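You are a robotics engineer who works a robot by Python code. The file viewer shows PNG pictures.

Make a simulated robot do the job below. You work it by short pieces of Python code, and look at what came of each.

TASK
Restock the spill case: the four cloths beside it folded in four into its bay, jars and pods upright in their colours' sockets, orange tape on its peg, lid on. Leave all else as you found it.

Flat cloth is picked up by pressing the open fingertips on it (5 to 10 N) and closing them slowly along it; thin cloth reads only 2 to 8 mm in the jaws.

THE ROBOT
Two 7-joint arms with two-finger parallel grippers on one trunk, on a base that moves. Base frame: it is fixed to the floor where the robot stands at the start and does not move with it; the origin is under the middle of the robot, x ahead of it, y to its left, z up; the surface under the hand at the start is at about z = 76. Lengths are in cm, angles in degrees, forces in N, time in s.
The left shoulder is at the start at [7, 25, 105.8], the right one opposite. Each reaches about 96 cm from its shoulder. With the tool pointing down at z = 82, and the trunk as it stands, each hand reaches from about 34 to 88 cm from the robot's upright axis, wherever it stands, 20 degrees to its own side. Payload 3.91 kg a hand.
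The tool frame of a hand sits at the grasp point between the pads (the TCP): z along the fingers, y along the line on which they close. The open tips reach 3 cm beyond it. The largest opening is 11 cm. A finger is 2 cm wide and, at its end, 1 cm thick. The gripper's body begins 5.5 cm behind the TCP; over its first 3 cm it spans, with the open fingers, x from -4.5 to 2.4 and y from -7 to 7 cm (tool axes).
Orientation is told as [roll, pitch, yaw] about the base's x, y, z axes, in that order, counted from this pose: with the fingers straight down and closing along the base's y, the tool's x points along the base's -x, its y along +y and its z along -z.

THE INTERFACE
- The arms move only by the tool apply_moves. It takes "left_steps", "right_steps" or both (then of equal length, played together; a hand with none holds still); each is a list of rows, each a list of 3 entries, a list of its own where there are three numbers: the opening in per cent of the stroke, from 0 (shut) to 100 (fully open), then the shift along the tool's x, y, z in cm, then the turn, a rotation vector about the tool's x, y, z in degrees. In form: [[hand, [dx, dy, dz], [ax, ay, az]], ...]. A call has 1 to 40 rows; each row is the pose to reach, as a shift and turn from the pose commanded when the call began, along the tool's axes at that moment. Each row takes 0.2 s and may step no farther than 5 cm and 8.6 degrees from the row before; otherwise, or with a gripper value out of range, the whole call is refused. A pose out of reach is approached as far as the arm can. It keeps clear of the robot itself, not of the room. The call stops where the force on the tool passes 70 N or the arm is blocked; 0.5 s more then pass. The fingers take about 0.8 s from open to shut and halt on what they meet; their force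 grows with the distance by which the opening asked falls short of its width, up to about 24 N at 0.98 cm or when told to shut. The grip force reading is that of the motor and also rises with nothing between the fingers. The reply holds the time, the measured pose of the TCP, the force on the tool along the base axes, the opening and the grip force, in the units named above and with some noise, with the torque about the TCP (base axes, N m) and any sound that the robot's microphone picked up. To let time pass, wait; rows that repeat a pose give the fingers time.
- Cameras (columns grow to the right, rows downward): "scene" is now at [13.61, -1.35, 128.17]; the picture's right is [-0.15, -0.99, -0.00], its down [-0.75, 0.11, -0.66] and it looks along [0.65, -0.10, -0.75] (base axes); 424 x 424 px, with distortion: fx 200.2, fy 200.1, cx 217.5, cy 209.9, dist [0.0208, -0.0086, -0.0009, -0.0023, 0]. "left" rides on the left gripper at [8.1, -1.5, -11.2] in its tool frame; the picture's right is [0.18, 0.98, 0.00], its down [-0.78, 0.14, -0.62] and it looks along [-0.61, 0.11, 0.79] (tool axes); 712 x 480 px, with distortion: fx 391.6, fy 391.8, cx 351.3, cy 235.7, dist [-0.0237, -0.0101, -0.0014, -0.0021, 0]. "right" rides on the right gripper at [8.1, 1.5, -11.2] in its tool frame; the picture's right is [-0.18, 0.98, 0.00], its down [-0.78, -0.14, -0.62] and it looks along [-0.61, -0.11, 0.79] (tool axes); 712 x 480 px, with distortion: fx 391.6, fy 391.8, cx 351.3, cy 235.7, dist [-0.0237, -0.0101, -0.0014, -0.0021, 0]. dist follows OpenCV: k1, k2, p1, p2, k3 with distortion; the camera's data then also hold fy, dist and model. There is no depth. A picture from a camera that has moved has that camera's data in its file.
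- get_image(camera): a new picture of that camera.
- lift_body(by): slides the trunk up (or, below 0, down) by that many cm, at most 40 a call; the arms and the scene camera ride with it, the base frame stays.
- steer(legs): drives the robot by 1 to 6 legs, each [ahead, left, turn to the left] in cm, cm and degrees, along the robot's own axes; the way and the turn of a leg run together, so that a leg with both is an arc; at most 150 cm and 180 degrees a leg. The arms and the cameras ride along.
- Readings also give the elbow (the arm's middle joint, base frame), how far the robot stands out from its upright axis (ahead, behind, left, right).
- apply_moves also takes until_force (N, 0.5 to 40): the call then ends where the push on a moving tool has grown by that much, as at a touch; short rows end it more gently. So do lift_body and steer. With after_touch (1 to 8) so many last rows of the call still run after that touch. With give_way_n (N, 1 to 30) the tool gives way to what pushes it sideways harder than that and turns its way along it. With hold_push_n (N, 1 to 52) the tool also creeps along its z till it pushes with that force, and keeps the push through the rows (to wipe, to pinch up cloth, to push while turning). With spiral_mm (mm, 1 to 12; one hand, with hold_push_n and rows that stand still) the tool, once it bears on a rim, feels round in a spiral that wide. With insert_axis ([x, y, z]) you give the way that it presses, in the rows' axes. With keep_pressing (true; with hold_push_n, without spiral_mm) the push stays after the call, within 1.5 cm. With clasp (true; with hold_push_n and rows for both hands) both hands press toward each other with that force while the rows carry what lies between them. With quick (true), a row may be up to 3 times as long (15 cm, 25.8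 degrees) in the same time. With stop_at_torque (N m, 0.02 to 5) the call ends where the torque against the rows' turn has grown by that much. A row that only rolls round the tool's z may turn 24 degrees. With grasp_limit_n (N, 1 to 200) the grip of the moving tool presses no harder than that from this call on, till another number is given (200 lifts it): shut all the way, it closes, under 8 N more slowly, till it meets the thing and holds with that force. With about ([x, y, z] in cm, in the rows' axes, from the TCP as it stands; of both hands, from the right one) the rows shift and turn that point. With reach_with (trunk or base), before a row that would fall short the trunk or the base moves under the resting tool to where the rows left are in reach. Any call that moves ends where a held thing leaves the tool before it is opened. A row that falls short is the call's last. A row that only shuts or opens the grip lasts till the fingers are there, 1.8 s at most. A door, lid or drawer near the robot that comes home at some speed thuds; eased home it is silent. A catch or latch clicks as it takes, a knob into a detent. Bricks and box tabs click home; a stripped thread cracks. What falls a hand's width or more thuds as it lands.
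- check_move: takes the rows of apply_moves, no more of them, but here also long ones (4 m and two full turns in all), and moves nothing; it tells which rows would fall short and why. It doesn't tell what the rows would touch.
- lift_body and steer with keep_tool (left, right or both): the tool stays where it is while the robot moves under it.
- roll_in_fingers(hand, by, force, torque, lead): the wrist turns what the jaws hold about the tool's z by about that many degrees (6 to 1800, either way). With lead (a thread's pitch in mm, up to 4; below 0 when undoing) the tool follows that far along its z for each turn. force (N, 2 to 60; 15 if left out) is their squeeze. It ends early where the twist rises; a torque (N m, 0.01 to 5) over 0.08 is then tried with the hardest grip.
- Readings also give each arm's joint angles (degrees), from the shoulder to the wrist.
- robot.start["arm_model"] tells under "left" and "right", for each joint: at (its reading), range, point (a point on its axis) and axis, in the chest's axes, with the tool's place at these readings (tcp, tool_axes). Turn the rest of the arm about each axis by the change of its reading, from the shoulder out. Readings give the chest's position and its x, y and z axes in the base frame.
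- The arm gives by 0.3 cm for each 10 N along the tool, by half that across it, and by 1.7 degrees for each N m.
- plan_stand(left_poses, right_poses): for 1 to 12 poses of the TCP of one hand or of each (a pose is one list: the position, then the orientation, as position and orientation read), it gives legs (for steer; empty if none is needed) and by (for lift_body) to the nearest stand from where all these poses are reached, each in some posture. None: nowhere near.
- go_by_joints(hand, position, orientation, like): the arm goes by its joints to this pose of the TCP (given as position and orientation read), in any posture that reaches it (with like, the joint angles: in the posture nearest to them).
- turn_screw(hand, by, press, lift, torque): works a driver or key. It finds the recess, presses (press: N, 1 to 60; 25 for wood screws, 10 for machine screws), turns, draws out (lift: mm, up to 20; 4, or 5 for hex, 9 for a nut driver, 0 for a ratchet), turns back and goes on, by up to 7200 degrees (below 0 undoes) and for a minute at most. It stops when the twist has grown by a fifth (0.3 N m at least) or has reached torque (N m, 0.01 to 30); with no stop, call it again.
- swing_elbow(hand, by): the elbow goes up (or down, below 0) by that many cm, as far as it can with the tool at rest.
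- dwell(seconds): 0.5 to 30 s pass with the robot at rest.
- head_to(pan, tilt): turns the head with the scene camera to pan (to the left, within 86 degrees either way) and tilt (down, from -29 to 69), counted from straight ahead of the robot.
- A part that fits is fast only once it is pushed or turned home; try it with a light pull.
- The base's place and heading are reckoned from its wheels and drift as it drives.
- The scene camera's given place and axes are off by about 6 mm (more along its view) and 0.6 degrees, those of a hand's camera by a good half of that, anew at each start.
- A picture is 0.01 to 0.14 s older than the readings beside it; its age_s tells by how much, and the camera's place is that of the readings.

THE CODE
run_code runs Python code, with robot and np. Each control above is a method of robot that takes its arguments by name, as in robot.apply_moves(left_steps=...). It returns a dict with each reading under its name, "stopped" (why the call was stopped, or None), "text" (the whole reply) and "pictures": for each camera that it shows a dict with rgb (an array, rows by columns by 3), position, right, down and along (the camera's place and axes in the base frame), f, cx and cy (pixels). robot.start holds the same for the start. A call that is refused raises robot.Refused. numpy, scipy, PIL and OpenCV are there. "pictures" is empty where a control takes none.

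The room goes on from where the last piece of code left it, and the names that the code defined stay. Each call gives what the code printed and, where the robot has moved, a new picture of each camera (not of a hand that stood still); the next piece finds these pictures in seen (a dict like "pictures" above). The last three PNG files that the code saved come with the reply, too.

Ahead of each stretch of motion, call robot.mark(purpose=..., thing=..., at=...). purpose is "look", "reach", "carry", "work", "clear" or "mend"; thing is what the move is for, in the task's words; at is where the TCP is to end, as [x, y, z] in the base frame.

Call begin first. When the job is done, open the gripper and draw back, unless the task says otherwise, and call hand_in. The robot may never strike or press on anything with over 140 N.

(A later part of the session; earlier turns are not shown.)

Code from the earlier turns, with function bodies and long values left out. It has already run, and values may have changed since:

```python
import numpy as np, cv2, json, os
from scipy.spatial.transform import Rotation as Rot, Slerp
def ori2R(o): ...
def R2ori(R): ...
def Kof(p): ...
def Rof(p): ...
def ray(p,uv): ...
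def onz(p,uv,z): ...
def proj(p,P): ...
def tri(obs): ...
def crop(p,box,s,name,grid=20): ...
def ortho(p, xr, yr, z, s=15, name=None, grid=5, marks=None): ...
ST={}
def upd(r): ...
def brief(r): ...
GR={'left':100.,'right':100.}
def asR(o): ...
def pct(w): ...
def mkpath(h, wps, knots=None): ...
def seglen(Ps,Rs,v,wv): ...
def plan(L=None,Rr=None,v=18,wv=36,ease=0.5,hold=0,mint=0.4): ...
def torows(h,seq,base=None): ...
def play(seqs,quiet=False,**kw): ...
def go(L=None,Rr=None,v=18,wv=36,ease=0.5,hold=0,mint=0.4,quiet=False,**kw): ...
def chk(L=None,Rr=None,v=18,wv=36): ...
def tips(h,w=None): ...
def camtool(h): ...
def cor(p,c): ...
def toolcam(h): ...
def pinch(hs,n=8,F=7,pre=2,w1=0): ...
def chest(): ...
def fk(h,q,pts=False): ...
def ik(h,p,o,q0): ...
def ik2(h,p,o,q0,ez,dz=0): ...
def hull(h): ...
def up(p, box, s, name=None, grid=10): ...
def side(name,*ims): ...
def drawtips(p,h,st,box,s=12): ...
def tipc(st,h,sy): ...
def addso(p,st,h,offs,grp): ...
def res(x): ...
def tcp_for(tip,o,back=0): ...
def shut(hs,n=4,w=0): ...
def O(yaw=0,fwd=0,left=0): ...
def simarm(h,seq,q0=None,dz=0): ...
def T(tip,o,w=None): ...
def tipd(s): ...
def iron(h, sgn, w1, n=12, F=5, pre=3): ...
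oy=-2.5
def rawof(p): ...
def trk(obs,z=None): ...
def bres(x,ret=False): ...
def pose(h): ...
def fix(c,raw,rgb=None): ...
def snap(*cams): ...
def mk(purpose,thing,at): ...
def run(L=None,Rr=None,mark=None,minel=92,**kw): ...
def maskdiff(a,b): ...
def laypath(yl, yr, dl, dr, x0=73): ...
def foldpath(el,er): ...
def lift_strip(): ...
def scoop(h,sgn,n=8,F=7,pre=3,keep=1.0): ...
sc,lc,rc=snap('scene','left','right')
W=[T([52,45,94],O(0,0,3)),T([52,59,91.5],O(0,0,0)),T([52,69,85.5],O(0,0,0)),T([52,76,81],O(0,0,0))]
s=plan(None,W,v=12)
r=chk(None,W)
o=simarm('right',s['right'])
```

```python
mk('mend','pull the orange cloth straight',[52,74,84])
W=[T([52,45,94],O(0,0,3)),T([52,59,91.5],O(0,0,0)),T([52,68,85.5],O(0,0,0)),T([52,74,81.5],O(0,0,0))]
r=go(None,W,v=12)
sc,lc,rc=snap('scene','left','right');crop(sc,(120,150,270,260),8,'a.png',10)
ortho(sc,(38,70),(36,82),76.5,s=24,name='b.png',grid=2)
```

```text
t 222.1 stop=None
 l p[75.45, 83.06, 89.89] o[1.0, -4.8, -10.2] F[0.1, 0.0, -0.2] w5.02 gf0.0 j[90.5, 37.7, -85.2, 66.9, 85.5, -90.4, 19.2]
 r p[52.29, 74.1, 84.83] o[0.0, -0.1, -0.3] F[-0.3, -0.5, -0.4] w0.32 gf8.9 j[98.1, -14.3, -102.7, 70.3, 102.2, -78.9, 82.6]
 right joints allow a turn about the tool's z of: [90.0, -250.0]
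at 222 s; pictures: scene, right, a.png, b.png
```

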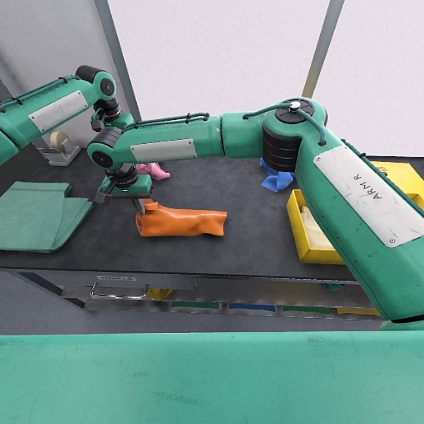

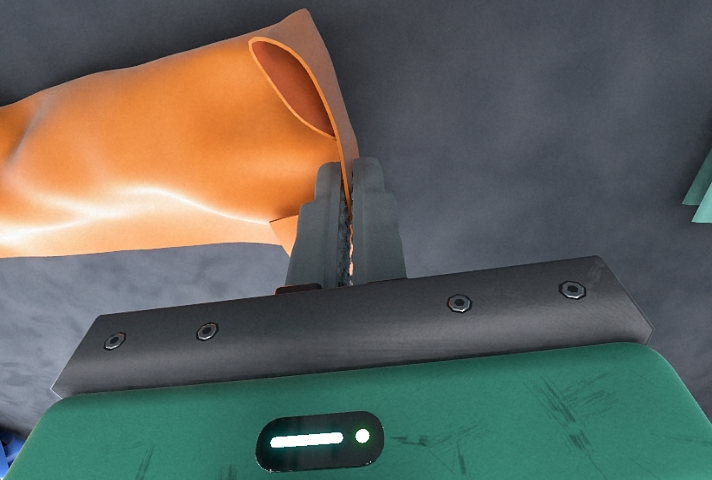

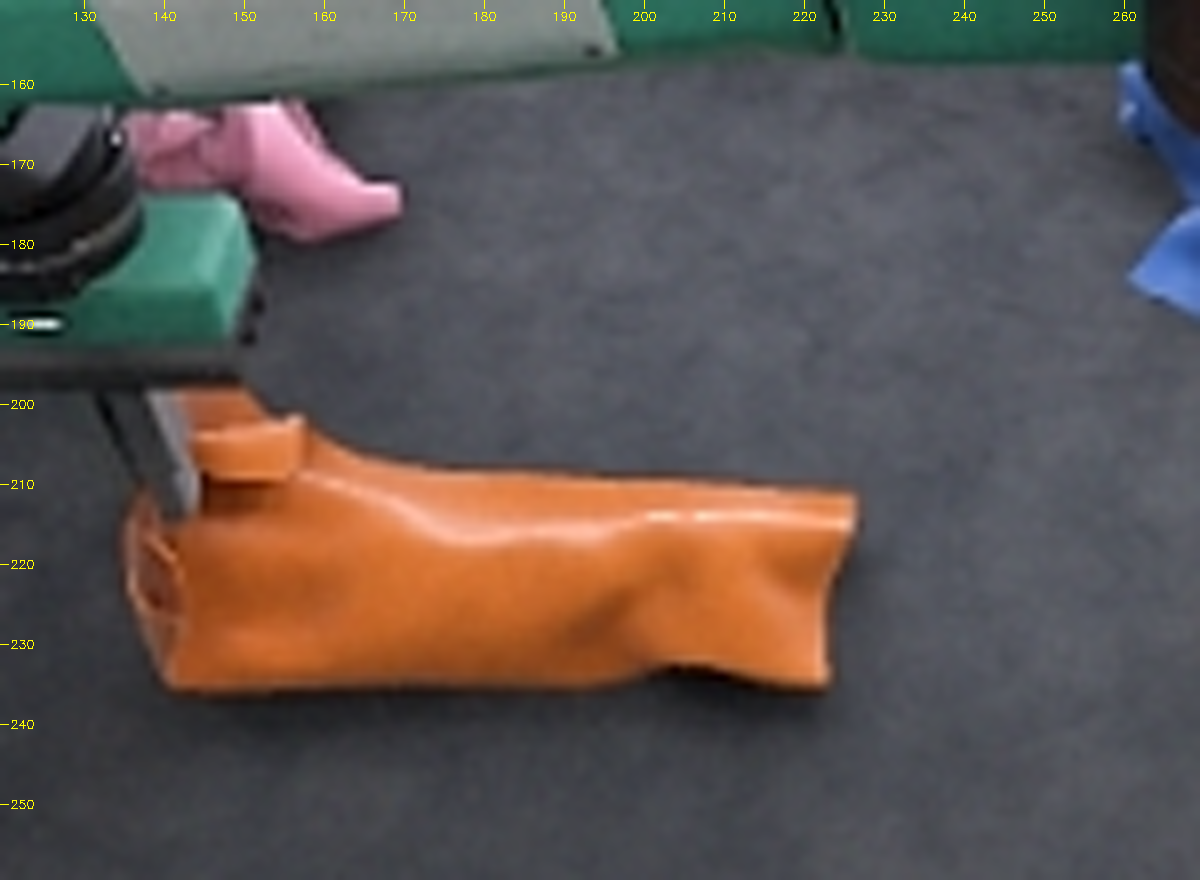

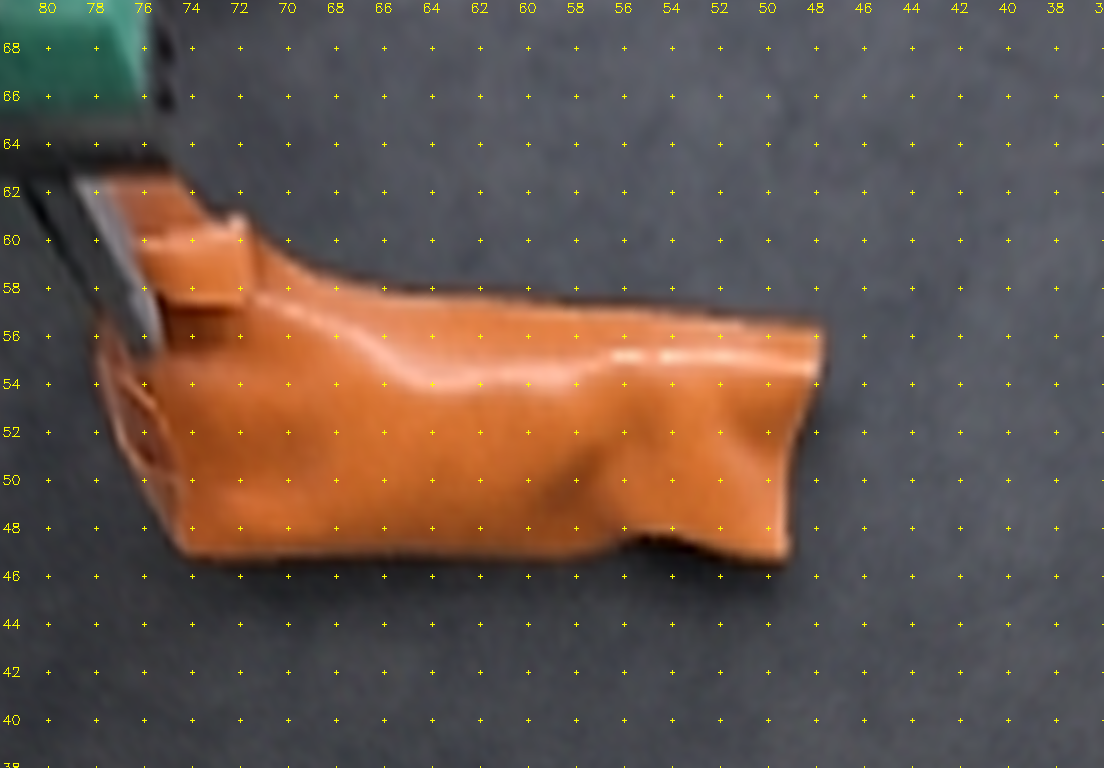

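```python
def two(x,yc,z,sep=11,sl=15,sr=0,f=0):
    return T([x,yc+sep/2,z],O(-90,f,-sl)),T([x,yc-sep/2,z],O(90,f,sr))
def chk2(seq):
    L=[a for a,b in seq];R=[b for a,b in seq]
    s=plan(L,R,v=40,wv=60);r=chk(L,R,v=40,wv=60)
    for h in s:
        o=simarm(h,s[h]);print(' ',h,o[-1][0].round(),o[-1][1],'minz',round(min(x[1][2] for x in o),1))
pre=(T([55,75,90],O(-60,0,-10)),T([52,42,90],O(60,0,0)))
for sep,sl,sr in((11,15,0),(11,8,8),(11,0,0),(10,10,10)):
    print(sep,sl,sr);chk2([pre,two(46,52,85,sep,sl,sr),two(46,52,76.5,sep,sl,sr)])
print('bay');chk2([pre,two(46,52,85,11,10,10),two(56,45,111,11,10,10,25),two(55,17,111,11,10,10,25),two(41,17,90,11,10,10,10),two(54,17,81,11,10,10,-10)])
```

```text
11 15 0
rows 22 every row is in reach
  left [ 77.  38. -88. 120.  80. -75.  -8.] [39.35 99.65 98.08] minz 98.1
  right [  93.   26. -105.  116.   87.  -76.   -1.] [ 43.53  10.6  107.42] minz 107.4
11 8 8
rows 22 every row is in reach
  left [ 79.  34. -90. 119.  80. -81.  -5.] [41.14 97.28 99.18] minz 99.2
  right [  91.   31. -103.  118.   85.  -70.   -3.] [ 41.97   7.41 106.  ] minz 106.0
11 0 0
rows 22 every row is in reach
  left [ 82.  29. -92. 117.  81. -88.  -2.] [ 42.92  94.38 100.36] minz 100.4
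  right [  93.   26. -105.  116.   87.  -76.   -1.] [ 43.53  10.61 107.42] minz 107.4
10 10 10
rows 22 every row is in reach
  left [ 79.  34. -90. 119.  80. -80.  -5.] [40.93 97.52 98.86] minz 98.9
  right [  90.   32. -103.  118.   85.  -69.   -4.] [ 41.81   7.11 105.64] minz 105.6
bay
rows 52 every row is in reach
  left [ 84. -21. -86.  50.  95. -85. -19.] [ 43.73  60.62 102.06] minz 102.1
  right [  95.   66. -102.   96.  105.  -86.  -61.] [ 24.96  -8.89 107.19] minz 106.0
at 222 s; pictures: scene
```

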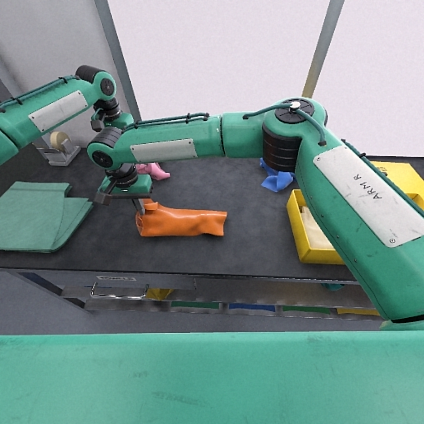

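```python
W=[T([52,68,91.5],O(10,0,0)),T([49.5,57,101],O(45,8,0)),T([45,52,106],O(90,15,0))]
r=run(None,W,('mend','turn the orange cloth lengthwise',[45,52,109]),v=12,wv=28,ease=0.8,hold=3)
sc,rc=snap('scene','right');crop(sc,(150,110,290,280),6,'a.png',10)
```

```text
rows 18 every row is in reach
right end q [116.  19. -82. 112. 104. -96.   4.] min elbow z 110.8
t 227.7 stop=None
 l p[75.45, 83.05, 89.89] o[1.0, -4.8, -10.2] F[0.2, -0.3, -0.5] w5.02 gf0.0 j[90.4, 37.7, -85.2, 66.8, 85.6, -90.3, 19.1]
 r p[44.57, 51.95, 109.16] o[-14.6, -0.1, 90.2] F[-0.6, -0.7, -0.5] w0.32 gf8.8 j[116.1, 19.1, -81.3, 111.8, 104.5, -97.0, 3.9]
 right joints allow a turn about the tool's z of: [210.0, -170.0]
at 228 s; pictures: scene, right, a.png
```

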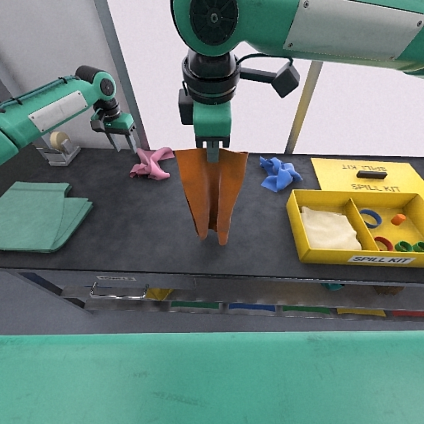

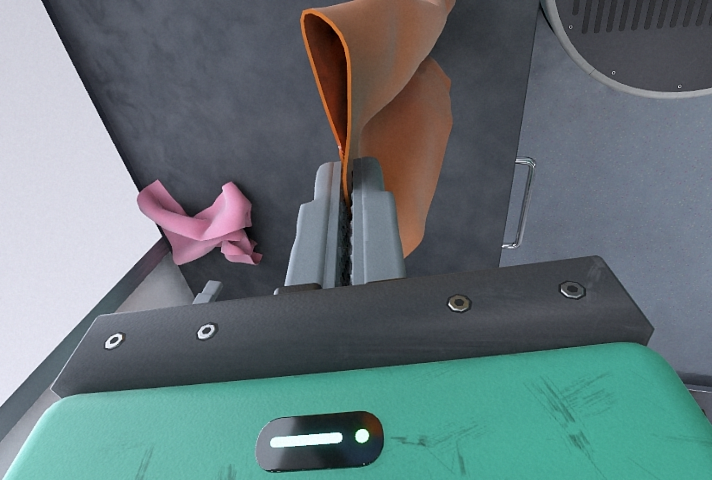

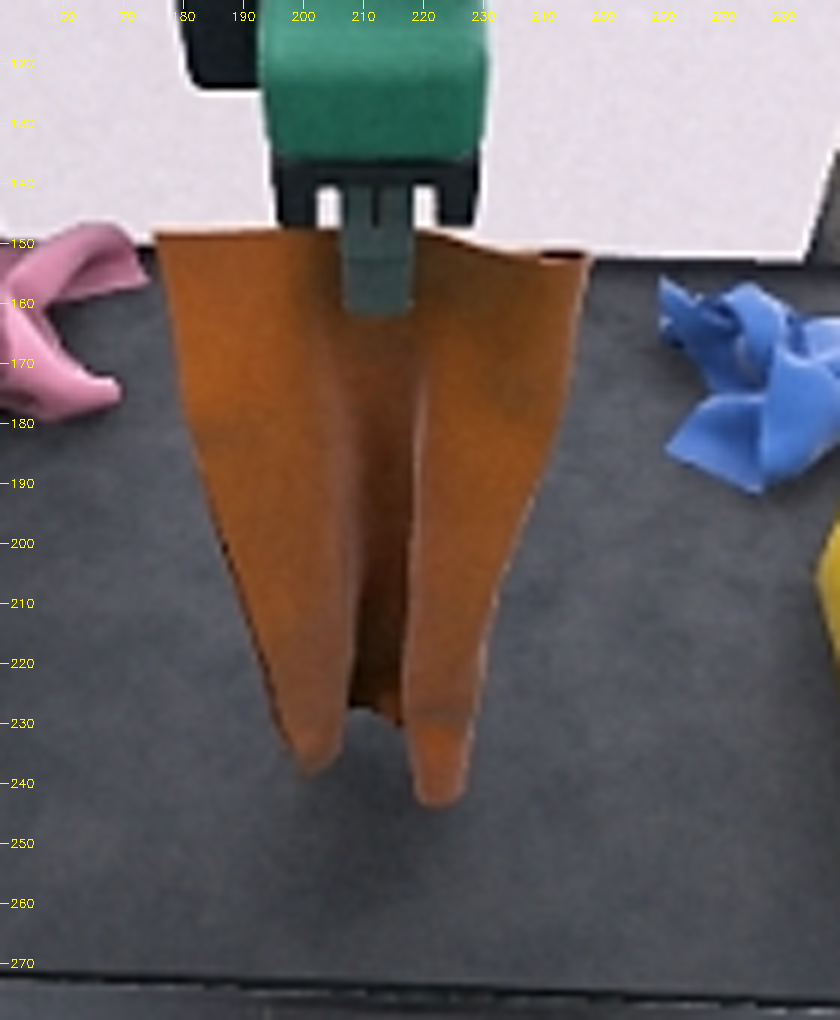

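```python
W=[T([47,52,102.6],O(90,10)),T([54,52,101.3],O(90,5)),T([62,52,96.8],O(90,0)),T([68.5,52,90],O(90,-3)),T([72.5,52,82.5],O(90,-6)),T([74,52,77.6],O(90,-8))]
r=run(None,W,('mend','lay the orange cloth lengthwise',[74,52,80.6]),v=12)
sc,rc=snap('scene','right');crop(sc,(160,140,280,260),8,'a.png',10)
ortho(sc,(40,82),(36,68),76.5,s=22,name='b.png',grid=2)
```

```text
rows 15 every row is in reach
right end q [ 86.  -4. -95.  34.  97. -91. -53.] min elbow z 103.1
t 234.0 stop=None
 l p[75.45, 83.06, 89.89] o[1.0, -4.9, -10.2] F[0.2, -0.2, -0.1] w5.02 gf0.1 j[90.5, 37.8, -85.2, 67.0, 85.6, -90.4, 19.2]
 r p[74.67, 51.97, 80.84] o[7.7, 0.2, 90.1] F[-0.4, -0.4, 1.1] w0.29 gf8.5 j[86.3, -3.2, -93.1, 35.7, 94.7, -91.2, -51.7]
 right joints allow a turn about the tool's z of: [220.0, -120.0]
at 234 s; pictures: scene, right, a.png, b.png
```

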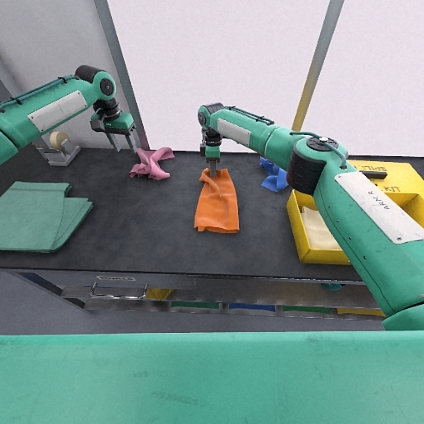

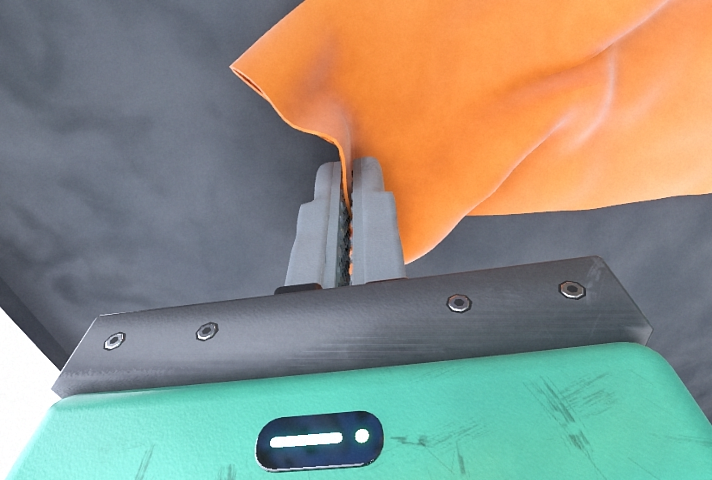

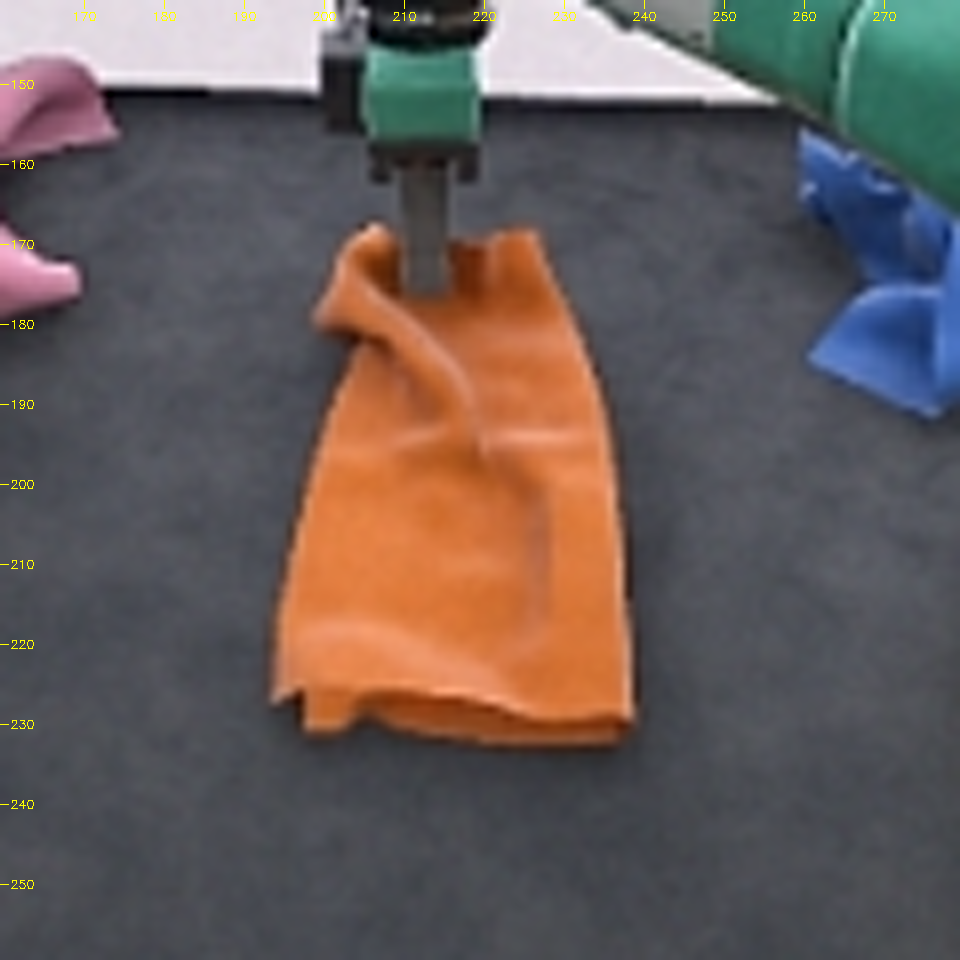

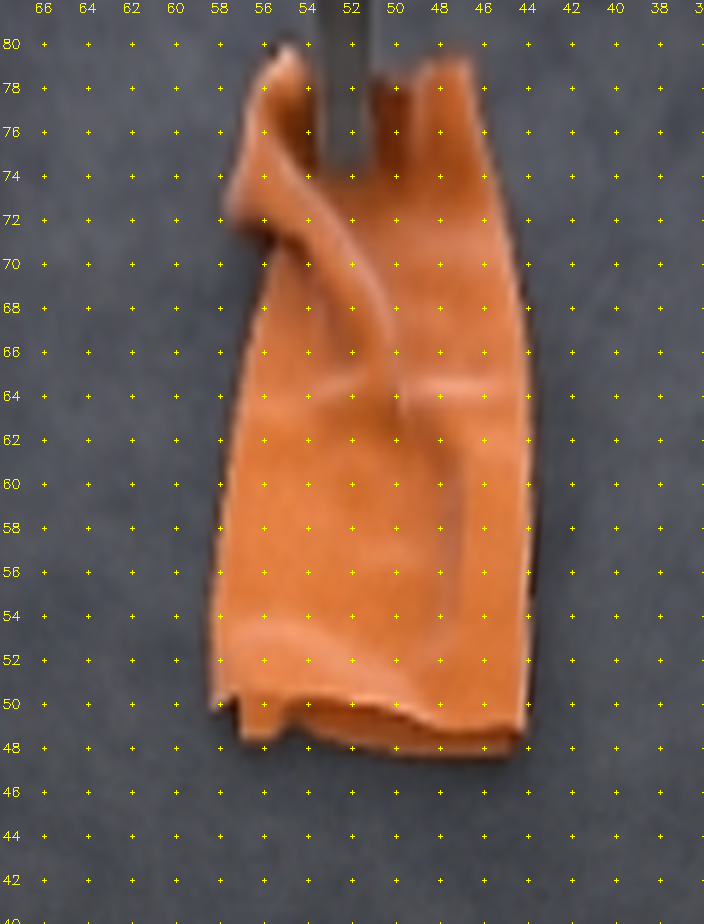

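```python
mk('clear','the orange cloth',[49.5,45,85])
t=tips('right').mean(0)
r=go(None,[T(t+[0.5,0,0.1],O(90,-8),3)],mint=0.5,ease=0.2,quiet=True)
oL,oR=O(-90,2,0),O(90,2,18)
WL=[T([70,79,88],O(-30,3)),T([58,66,87],O(-70,2)),T([49.5,56,81.5],oL,4.6)]
WR=[T(t+[1,-0.5,6],O(90,-5,3),3.5),T([60,46,86],O(90,0,12),4.3),T([49.5,45.8,81.5],oR,4.6)]
r=run(WL,WR,('reach','corners of the folded orange cloth',[49.5,45,79.3]),v=15)
sc,lc,rc=snap('scene','left','right')
ortho(lc,(42,66),(48,64),76.3,s=36,name='a.png',grid=2,marks=list(tips('left')))
ortho(rc,(42,66),(38,56),76.3,s=36,name='b.png',grid=2,marks=list(tips('right')))
```

```text
rows 15 every row is in reach
left end q [ 86.  27. -89. 112.  84. -90.  -4.] min elbow z 103.2
right end q [ 84.  39. -89. 117.  87. -72. -12.] min elbow z 102.6
t 240.2 stop=None
 l p[49.23, 55.94, 84.23] o[2.0, 0.0, -89.7] F[0.6, -0.9, 0.0] w4.74 gf0.0 j[85.7, 27.1, -88.9, 113.0, 83.9, -90.6, -3.4]
 r p[49.64, 44.78, 84.63] o[-2.2, -18.1, 90.7] F[-1.1, -0.5, 0.2] w4.51 gf0.1 j[87.0, 38.4, -91.2, 117.2, 88.0, -70.2, -12.2]
 left joints allow a turn about the tool's z of: [160.0, -180.0] | right joints allow a turn about the tool's z of: [180.0, -160.0]
at 240 s; pictures: scene, right, left, a.png, b.png
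```

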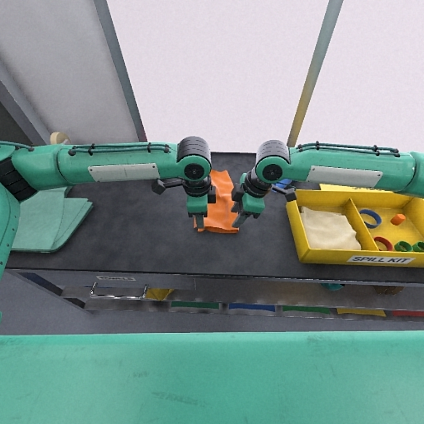

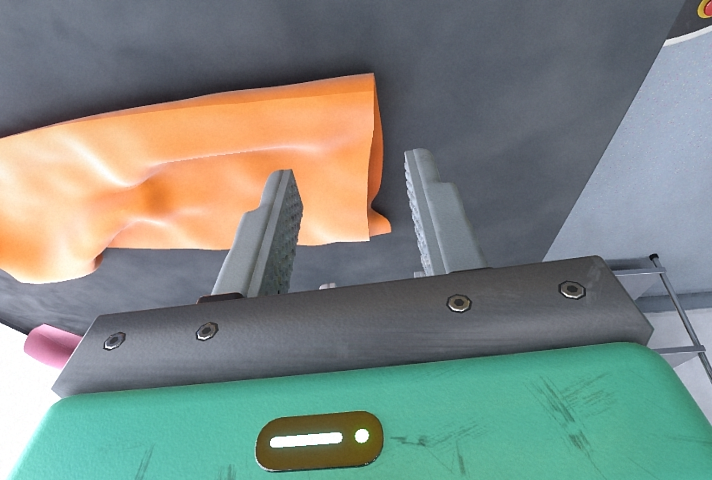

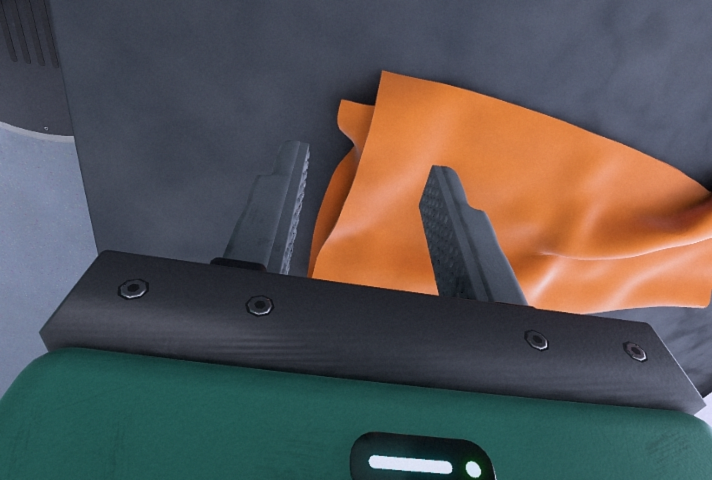

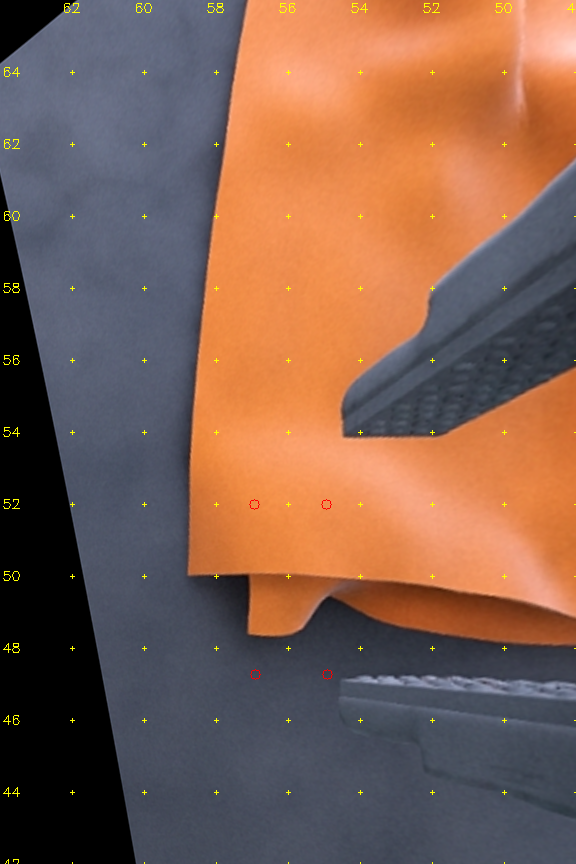

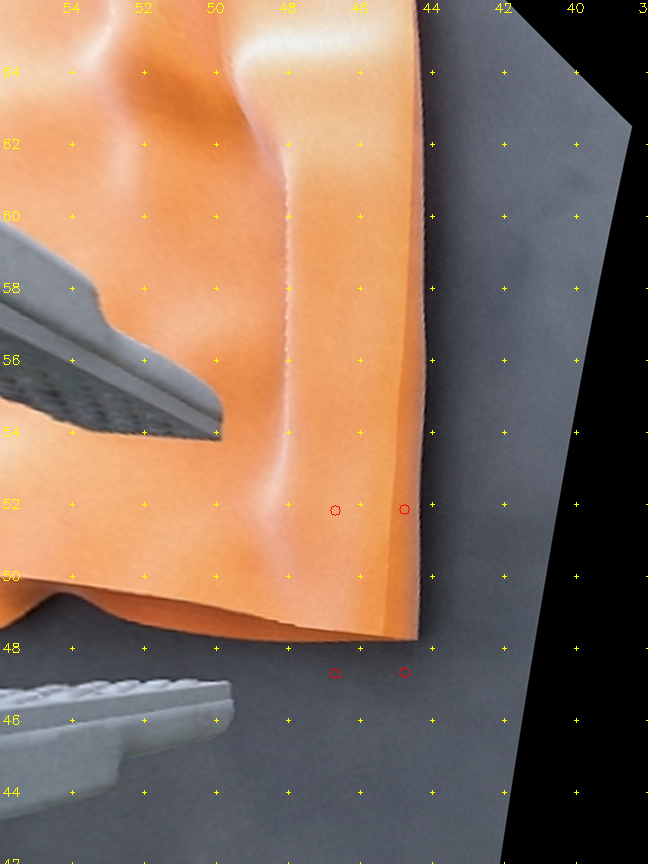

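```python
def scoop2(sg,n=8,F=7,pre=3):
    a={}
    for h,sgn in sg.items():
        g=GR[h];w=g*.11
        rows=[[g,[0,0,0],[0,0,0]]]*pre
        for s in np.linspace(0,1,n+1)[1:]:
            ww=w+(0.95-w)*s
            rows.append([pct(ww),[0,float(sgn*(w-ww)/2),0],[0,0,0]])
        y=rows[-1][1][1]
        rows+=[[0,[0,y+sgn*0.1,0],[0,0,0]],[0,[0,y-sgn*0.25,0],[0,0,0]],[0,[0,y-sgn*0.5,0],[0,0,0]],[0,[0,y-sgn*0.5,0],[0,0,0]]]
        GR[h]=0;a[h+'_steps']=rows
    r=upd(robot.apply_moves(**a,hold_push_n=F));brief(r);return r
r=go([T([49.85,56.1,76.65],oL)],[T([49.3,45.8,76.9],oR)],v=8,quiet=True)
p1,p2=snap('left','right')
mk('work','pinch both corners of the orange cloth',[51,45,79.3])
r=scoop2({'left':1,'right':-1})
lc,rc=snap('left','right')
side('a.png',crop(p1,(240,50,520,280),2.6,None),crop(lc,(240,50,520,280),2.6,None))
side('b.png',crop(p2,(200,50,480,280),2.6,None),crop(rc,(200,50,480,280),2.6,None))
```

```text
t 245.0 stop=None
 l p[50.92, 56.01, 78.96] o[2.3, -0.2, -90.0] F[3.2, -0.9, 8.7] w0.26 gf23.8 j[81.9, 26.8, -92.4, 109.4, 78.8, -86.2, -6.5]
 r p[50.95, 45.23, 79.44] o[-2.6, -18.3, 90.8] F[3.0, -0.3, 6.5] w0.42 gf6.6 j[82.0, 37.1, -93.2, 113.8, 82.7, -66.9, -13.9]
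 left joints allow a turn about the tool's z of: [160.0, -190.0] | right joints allow a turn about the tool's z of: [190.0, -150.0]
at 245 s; pictures: scene, right, left, a.png, b.png
```

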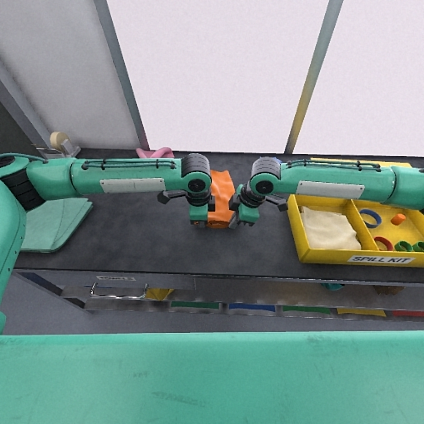

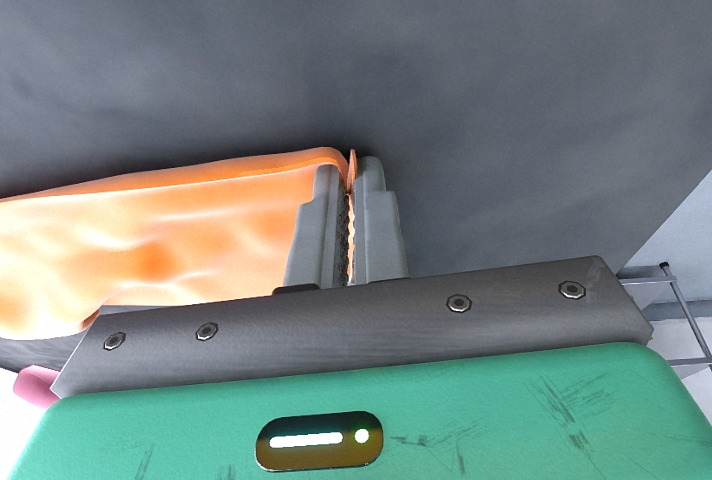

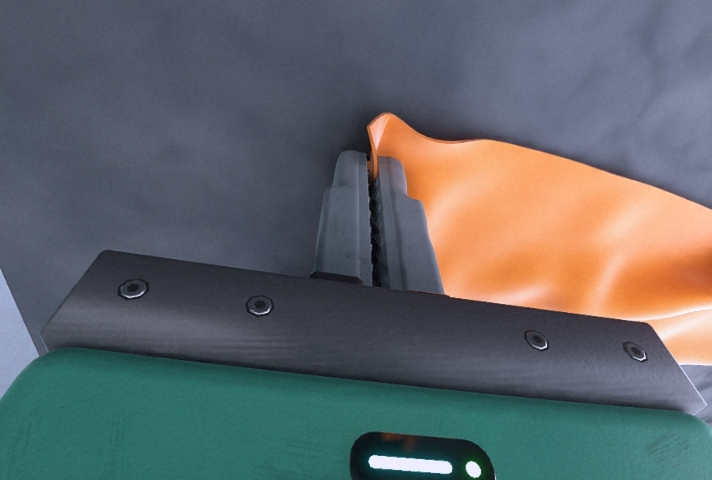

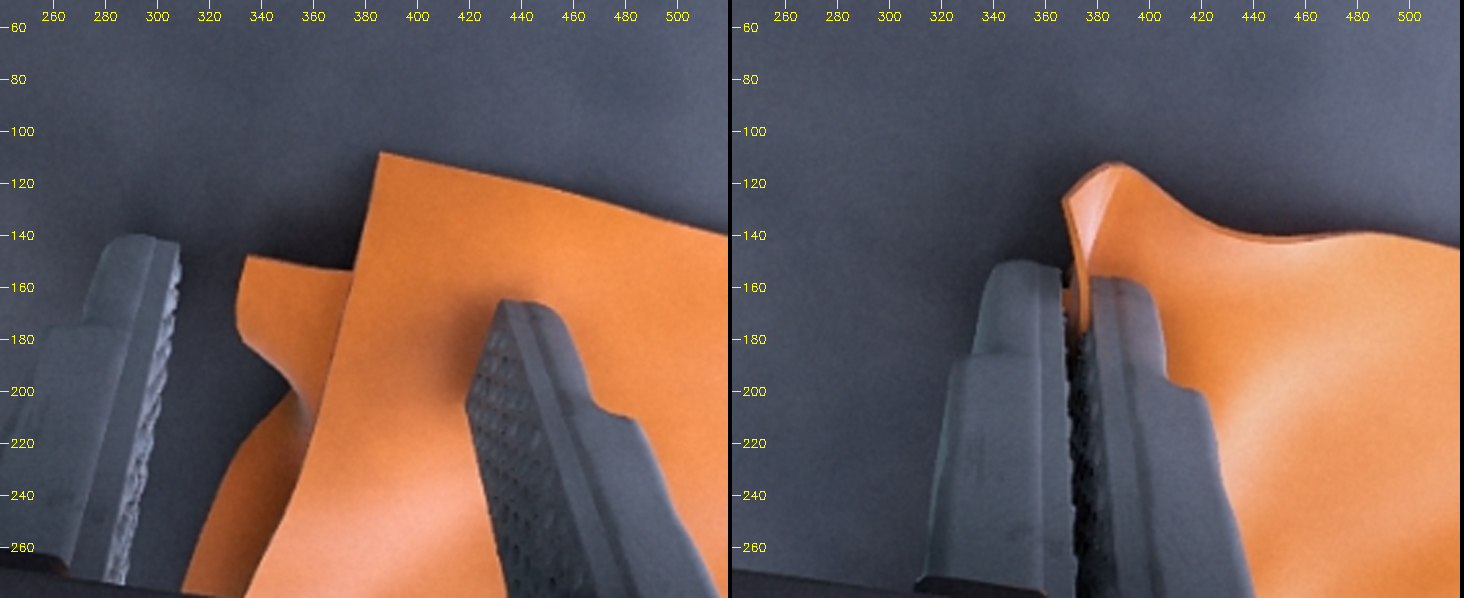

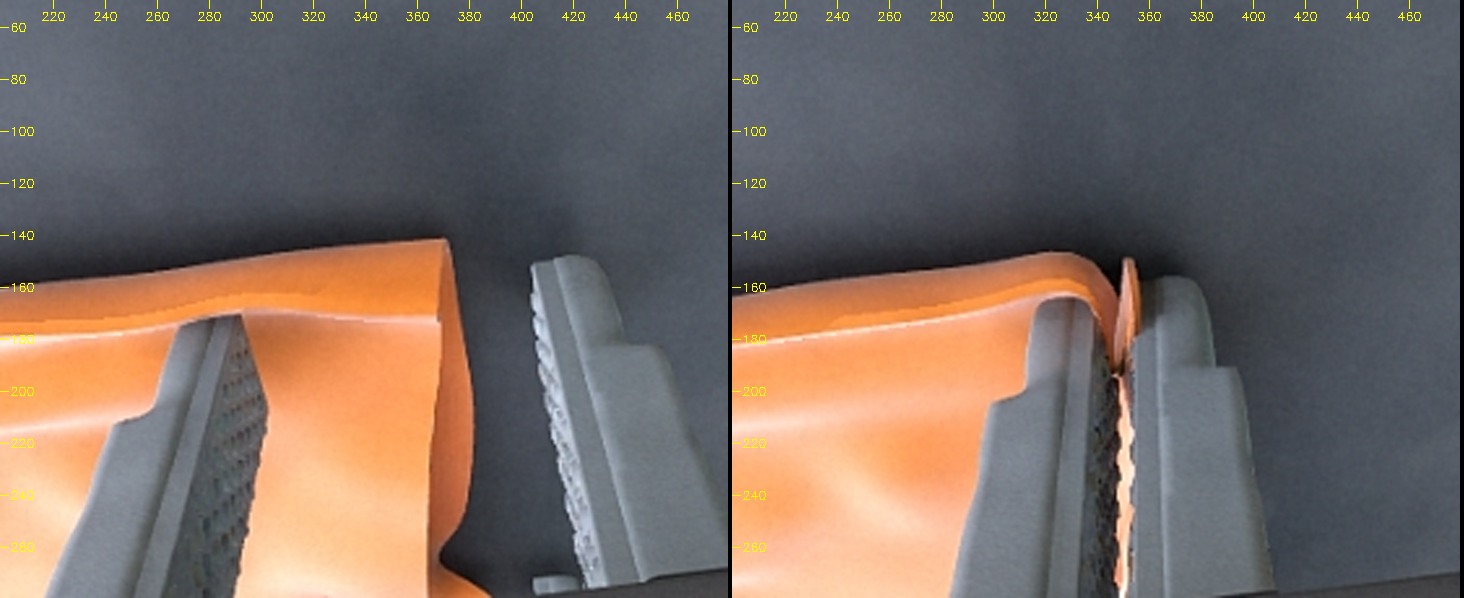

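```python
SEP=10.2
def pair(x,yc,z,f=0,sep=None,dz=0,dx=0,sl=0,sr=18,yaw=0):
    sep=sep or SEP
    Rz=Rot.from_euler('z',yaw,degrees=True).as_matrix();c=np.array([x,yc,z],float)
    return T(c+Rz@np.array([dx/2,sep/2,dz/2]),Rz@O(-90,f,-sl)),T(c+Rz@np.array([-dx/2,-sep/2,-dz/2]),Rz@O(90,f,sr))
def unz(seq): return [a for a,b in seq],[b for a,b in seq]
print(tips('left').mean(0),tips('right').mean(0))
WL,WR=unz([pair(51.6,51.1,78.5,2,9.9),pair(55,51,86,6),pair(61,50,98,15),pair(60,46,108,22)])
r=run(WL,WR,('carry','the orange cloth into the bay',[54,12,84]),v=13,ease=0.7,hold=1)
sc,lc,rc=snap('scene','left','right');crop(sc,(170,50,300,230),6,'a.png',10)
```

```text
[51.33 55.97 76.14] [50.9  46.18 76.35]
rows 13 every row is in reach
left end q [ 108.   17.  -79.   93.   87. -100.  -14.] min elbow z 100.8
right end q [107.  40. -78. 104.  96. -83. -27.] min elbow z 101.1
t 248.9 stop=None
 l p[58.5, 51.07, 110.24] o[21.8, 0.3, -90.4] F[0.7, -1.1, -0.8] w0.26 gf23.8 j[108.2, 17.0, -78.9, 94.3, 87.0, -100.5, -13.3]
 r p[59.16, 40.03, 110.61] o[-22.3, -16.4, 97.2] F[-0.6, 0.1, 0.2] w0.38 gf5.3 j[106.7, 39.2, -77.8, 103.4, 96.5, -83.7, -27.0]
 left joints allow a turn about the tool's z of: [150.0, -180.0] | right joints allow a turn about the tool's z of: [200.0, -140.0]
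at 249 s; pictures: scene, right, left, a.png
```

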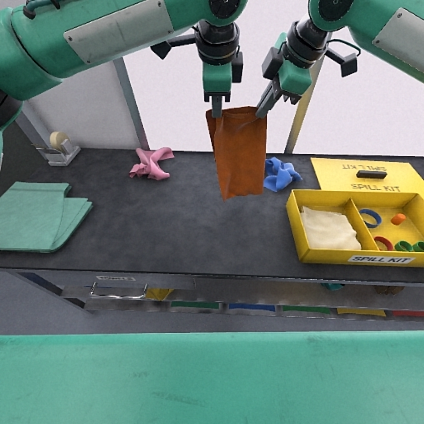

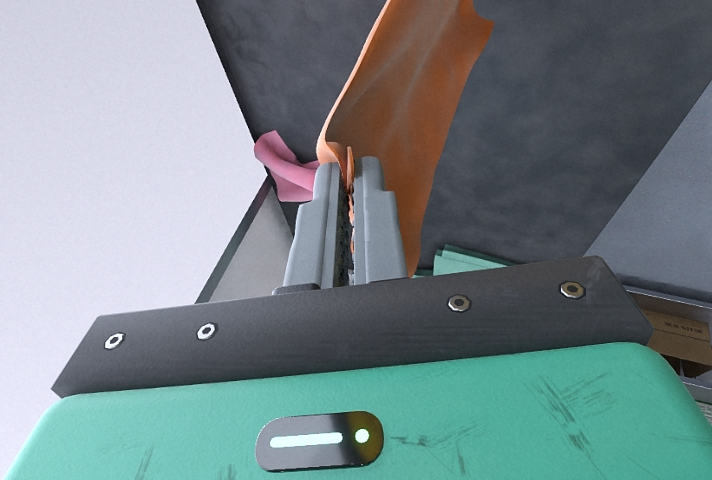

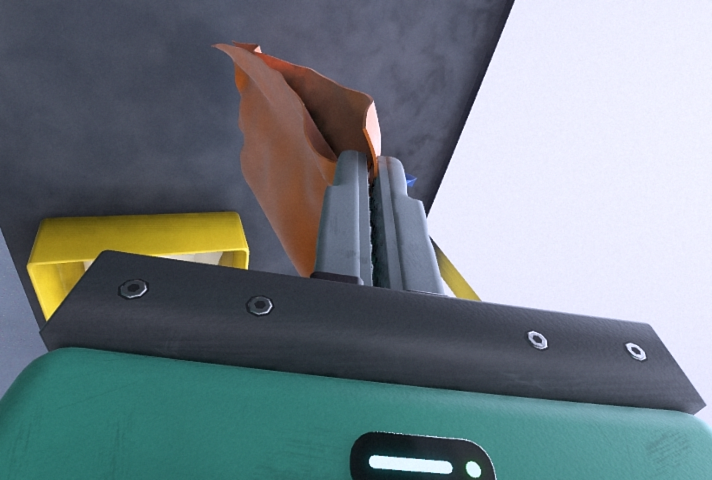

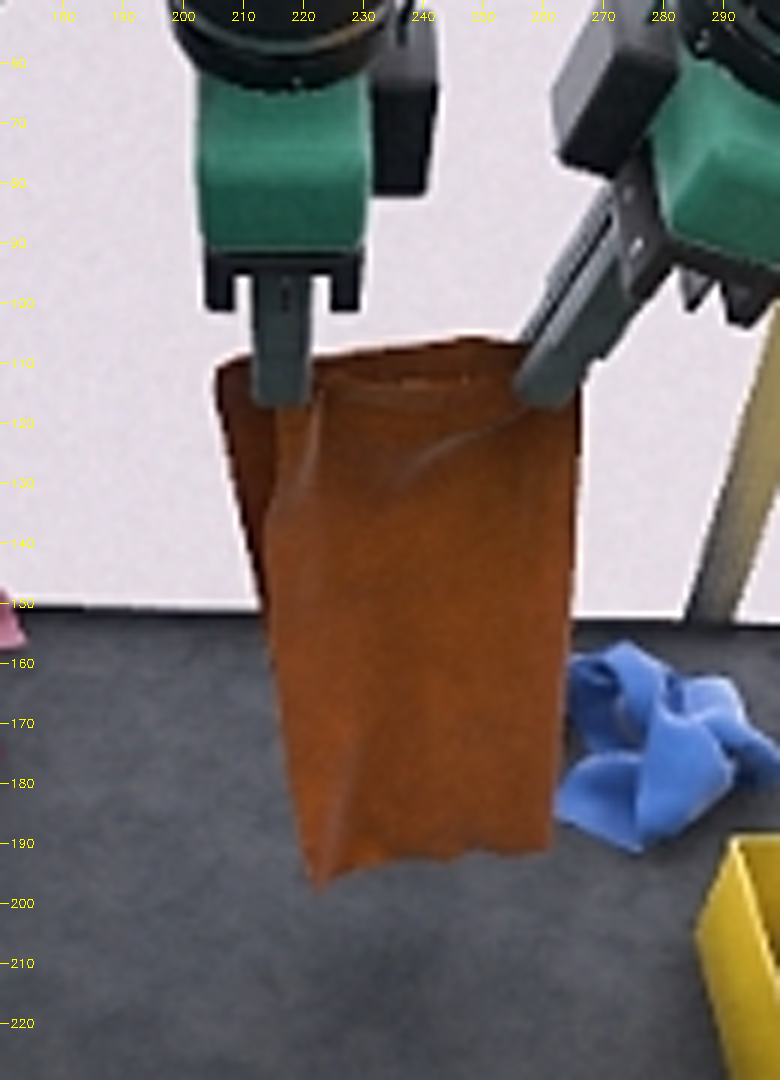

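```python
WL,WR=unz([pair(54,38,112.5,22),pair(45,20,113,22,yaw=-2),pair(42.3,17.1,107.5,20,yaw=-2.5)])
full=unz([pair(54,38,112.5,22),pair(45,20,113,22,yaw=-2),pair(42.3,17.1,107.5,20,yaw=-2.5),pair(50,16.8,98,10,yaw=-2.5),pair(57.5,16.5,90.2,0,yaw=-2.5),pair(44,17,81,15,yaw=-2.5)])
r0=chk(*full)
r=run(WL,WR,None,v=14,ease=0.9,hold=1) if 'every row' in r0['text'] else None
if r:
    sc,lc,rc=snap('scene','left','right');crop(sc,(280,80,424,280),5,'a.png',10)
```

```text
rows 25 left hand would fall short: row 11, 12, 13, 14, 15, 16, 17, 18, 19, 20, 21 (row 11: the arm would meet the robot's body; short by 1.4 cm and 0.0 degrees; another posture of the arm reaches the last pose; with reach_with the robot looks for a place from which the rows are in reach)
at 252 s; pictures: scene
```

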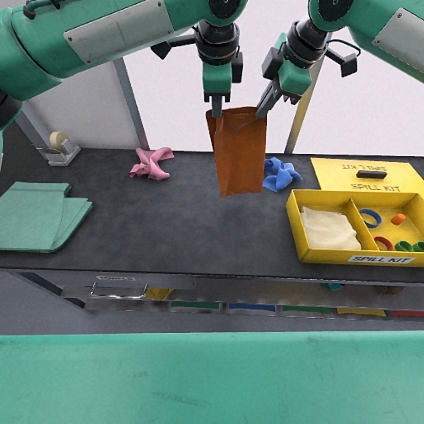

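```python
for f1,sl in((8,0),(0,0),(0,12),(-8,12)):
    print(f1,sl)
    full=unz([pair(54,38,112.5,15,sl=sl/2),pair(45,20,113,f1,yaw=-2,sl=sl),pair(42.3,17.1,107.5,f1,yaw=-2.5,sl=sl),pair(50,16.8,98,0,yaw=-2.5,sl=sl),pair(57.5,16.5,90.2,0,yaw=-2.5,sl=sl/2),pair(44,17,81,10,yaw=-2.5)])
    r0=chk(*full)
```

```text
8 0
rows 25 left hand would fall short: row 11, 12, 13, 14, 15, 16, 17, 18, 19, 20, 21, 22 (row 11: the arm would meet the robot's body; short by 2.0 cm and 0.0 degrees; another posture of the arm reaches the last pose; with reach_with the robot looks for a place from which the rows are in reach)
0 0
rows 25 left hand would fall short: row 11, 12, 13, 14, 15, 16, 17, 18, 19, 20, 21, 22 (row 11: the arm would meet the robot's body; short by 2.9 cm and 1.0 degrees; another posture of the arm reaches the last pose; with reach_with the robot looks for a place from which the rows are in reach)
0 12
rows 25 left hand would fall short: row 19, 20 (row 19: joint 2 at its end (1 is at the shoulder); short by 1.7 cm and 1.0 degrees; another posture of the arm reaches the last pose; with reach_with the robot looks for a place from which the rows are in reach)
-8 12
rows 24 left hand would fall short: row 18, 19 (row 18: joint 2 at its end (1 is at the shoulder); short by 1.3 cm and 1.0 degrees; another posture of the arm reaches the last pose; with reach_with the robot looks for a place from which the rows are in reach)
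at 252 s; pictures: scene
```

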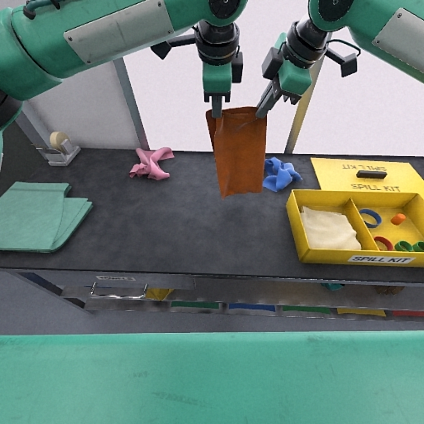

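```python
mk('carry','the orange cloth into the bay',[44,12,84])
r=upd(robot.steer(legs=[[0,-11,0]]));brief(r);print(r['robot x, y, heading'])
sc=snap('scene')
ortho(sc,(30,70),(-15,35),83.5,s=20,name='b.png',grid=2)
seq=[pair(55,31,112.7,18),pair(45,20,113,15,yaw=-2),pair(42.3,17.1,107.5,12,yaw=-2.5)]
full=unz(seq+[pair(50,16.8,98,5,yaw=-2.5),pair(57.5,16.5,90.2,0,yaw=-2.5),pair(44,17,81,15,yaw=-2.5)])
r0=chk(*full)
```

```text
t 253.8 stop=None
 l p[58.44, 39.83, 110.2] o[21.8, 0.3, -90.3] F[0.3, -1.3, -0.7] w0.26 gf24.1 j[108.2, 17.0, -78.9, 94.3, 87.0, -100.5, -13.3]
 r p[59.13, 28.82, 110.54] o[-22.3, -16.4, 97.2] F[-0.8, -0.2, 0.2] w0.38 gf5.5 j[106.6, 39.2, -77.9, 103.4, 96.5, -83.7, -27.0]
[-0.27, 40.59, -0.2]
rows 22 every row is in reach
at 254 s; pictures: scene, right, left, b.png
```

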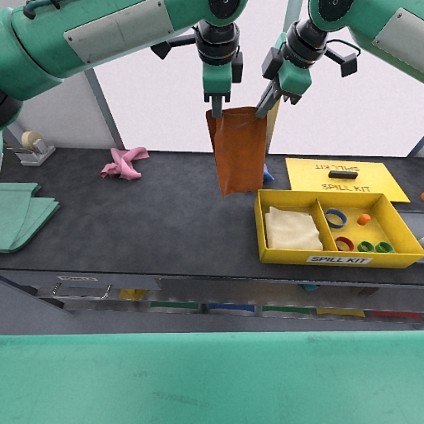

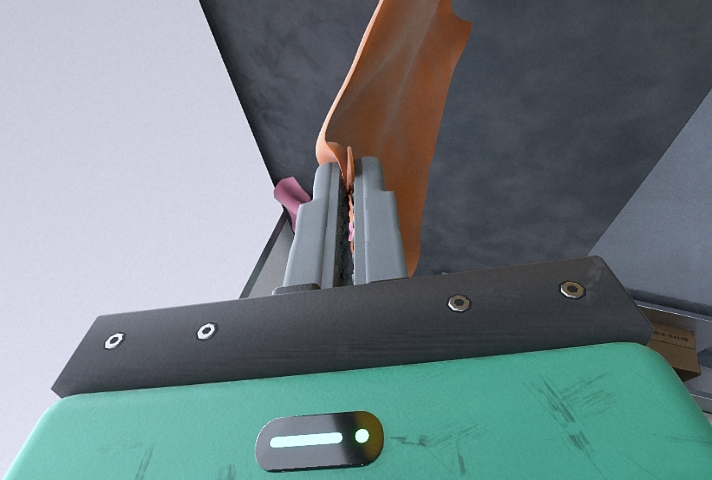

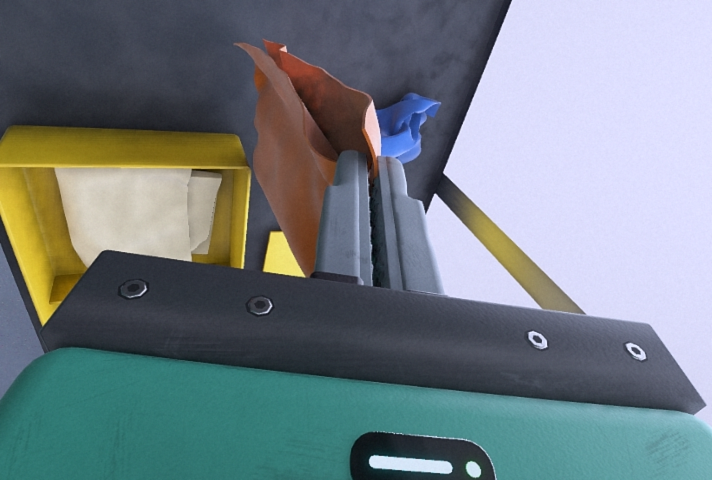

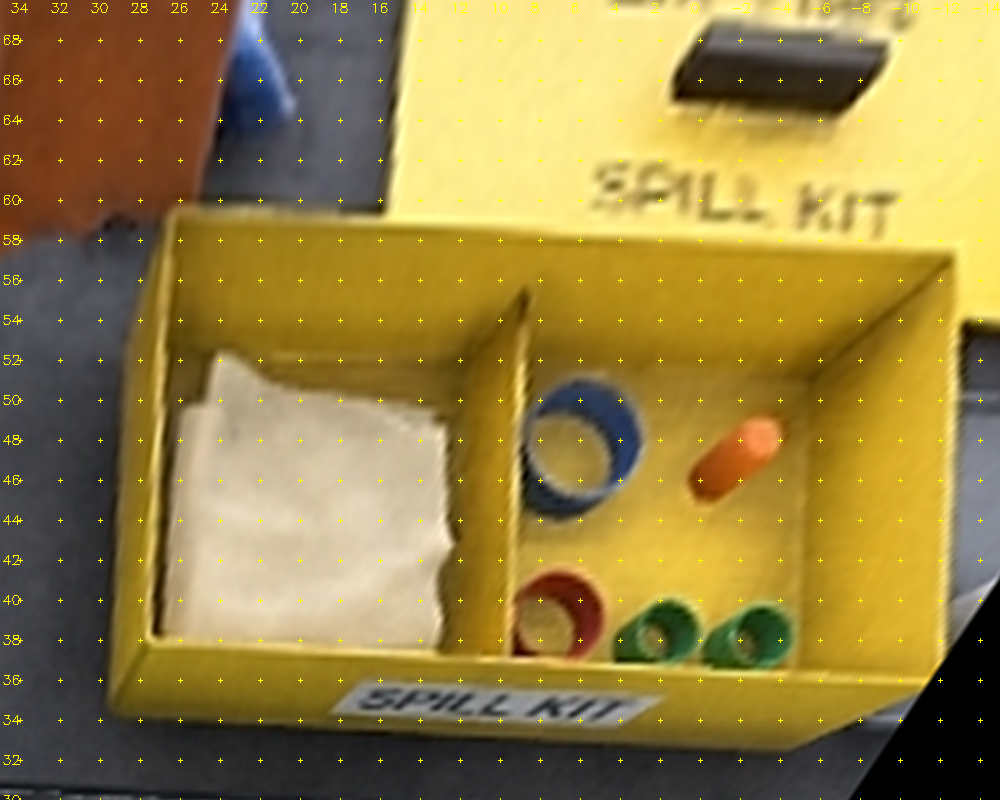

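```python
seq=[pair(58,34,111.5,20),pair(53,28,113,18),pair(45,19.5,113,15,yaw=-2),pair(42.3,17.1,107.5,12,yaw=-2.5)]
r=run(*unz(seq),None,v=13,ease=0.9,hold=1)
sc,lc,rc=snap('scene','left','right');crop(sc,(240,80,400,280),5,'a.png',10)
```

```text
rows 11 every row is in reach
left end q [ 112.   -7.  -75.   89.  100. -103.    7.] min elbow z 118.4
right end q [109.  72. -71. 125. 117. -95. -30.] min elbow z 110.9
t 260.1 stop=None
 l p[41.56, 22.33, 110.21] o[12.3, 0.0, -92.4] F[0.4, -1.8, -0.7] w0.26 gf24.2 j[118.0, -5.8, -80.6, 90.3, 105.6, -96.9, 6.4]
 r p[41.62, 11.24, 110.52] o[-12.8, -17.6, 91.3] F[-0.7, 0.3, 0.1] w0.38 gf5.2 j[109.3, 71.7, -70.0, 125.1, 116.7, -95.0, -28.8]
 left joints allow a turn about the tool's z of: [180.0, -200.0] | right joints allow a turn about the tool's z of: [200.0, -140.0]
at 260 s; pictures: scene, right, left, a.png
```

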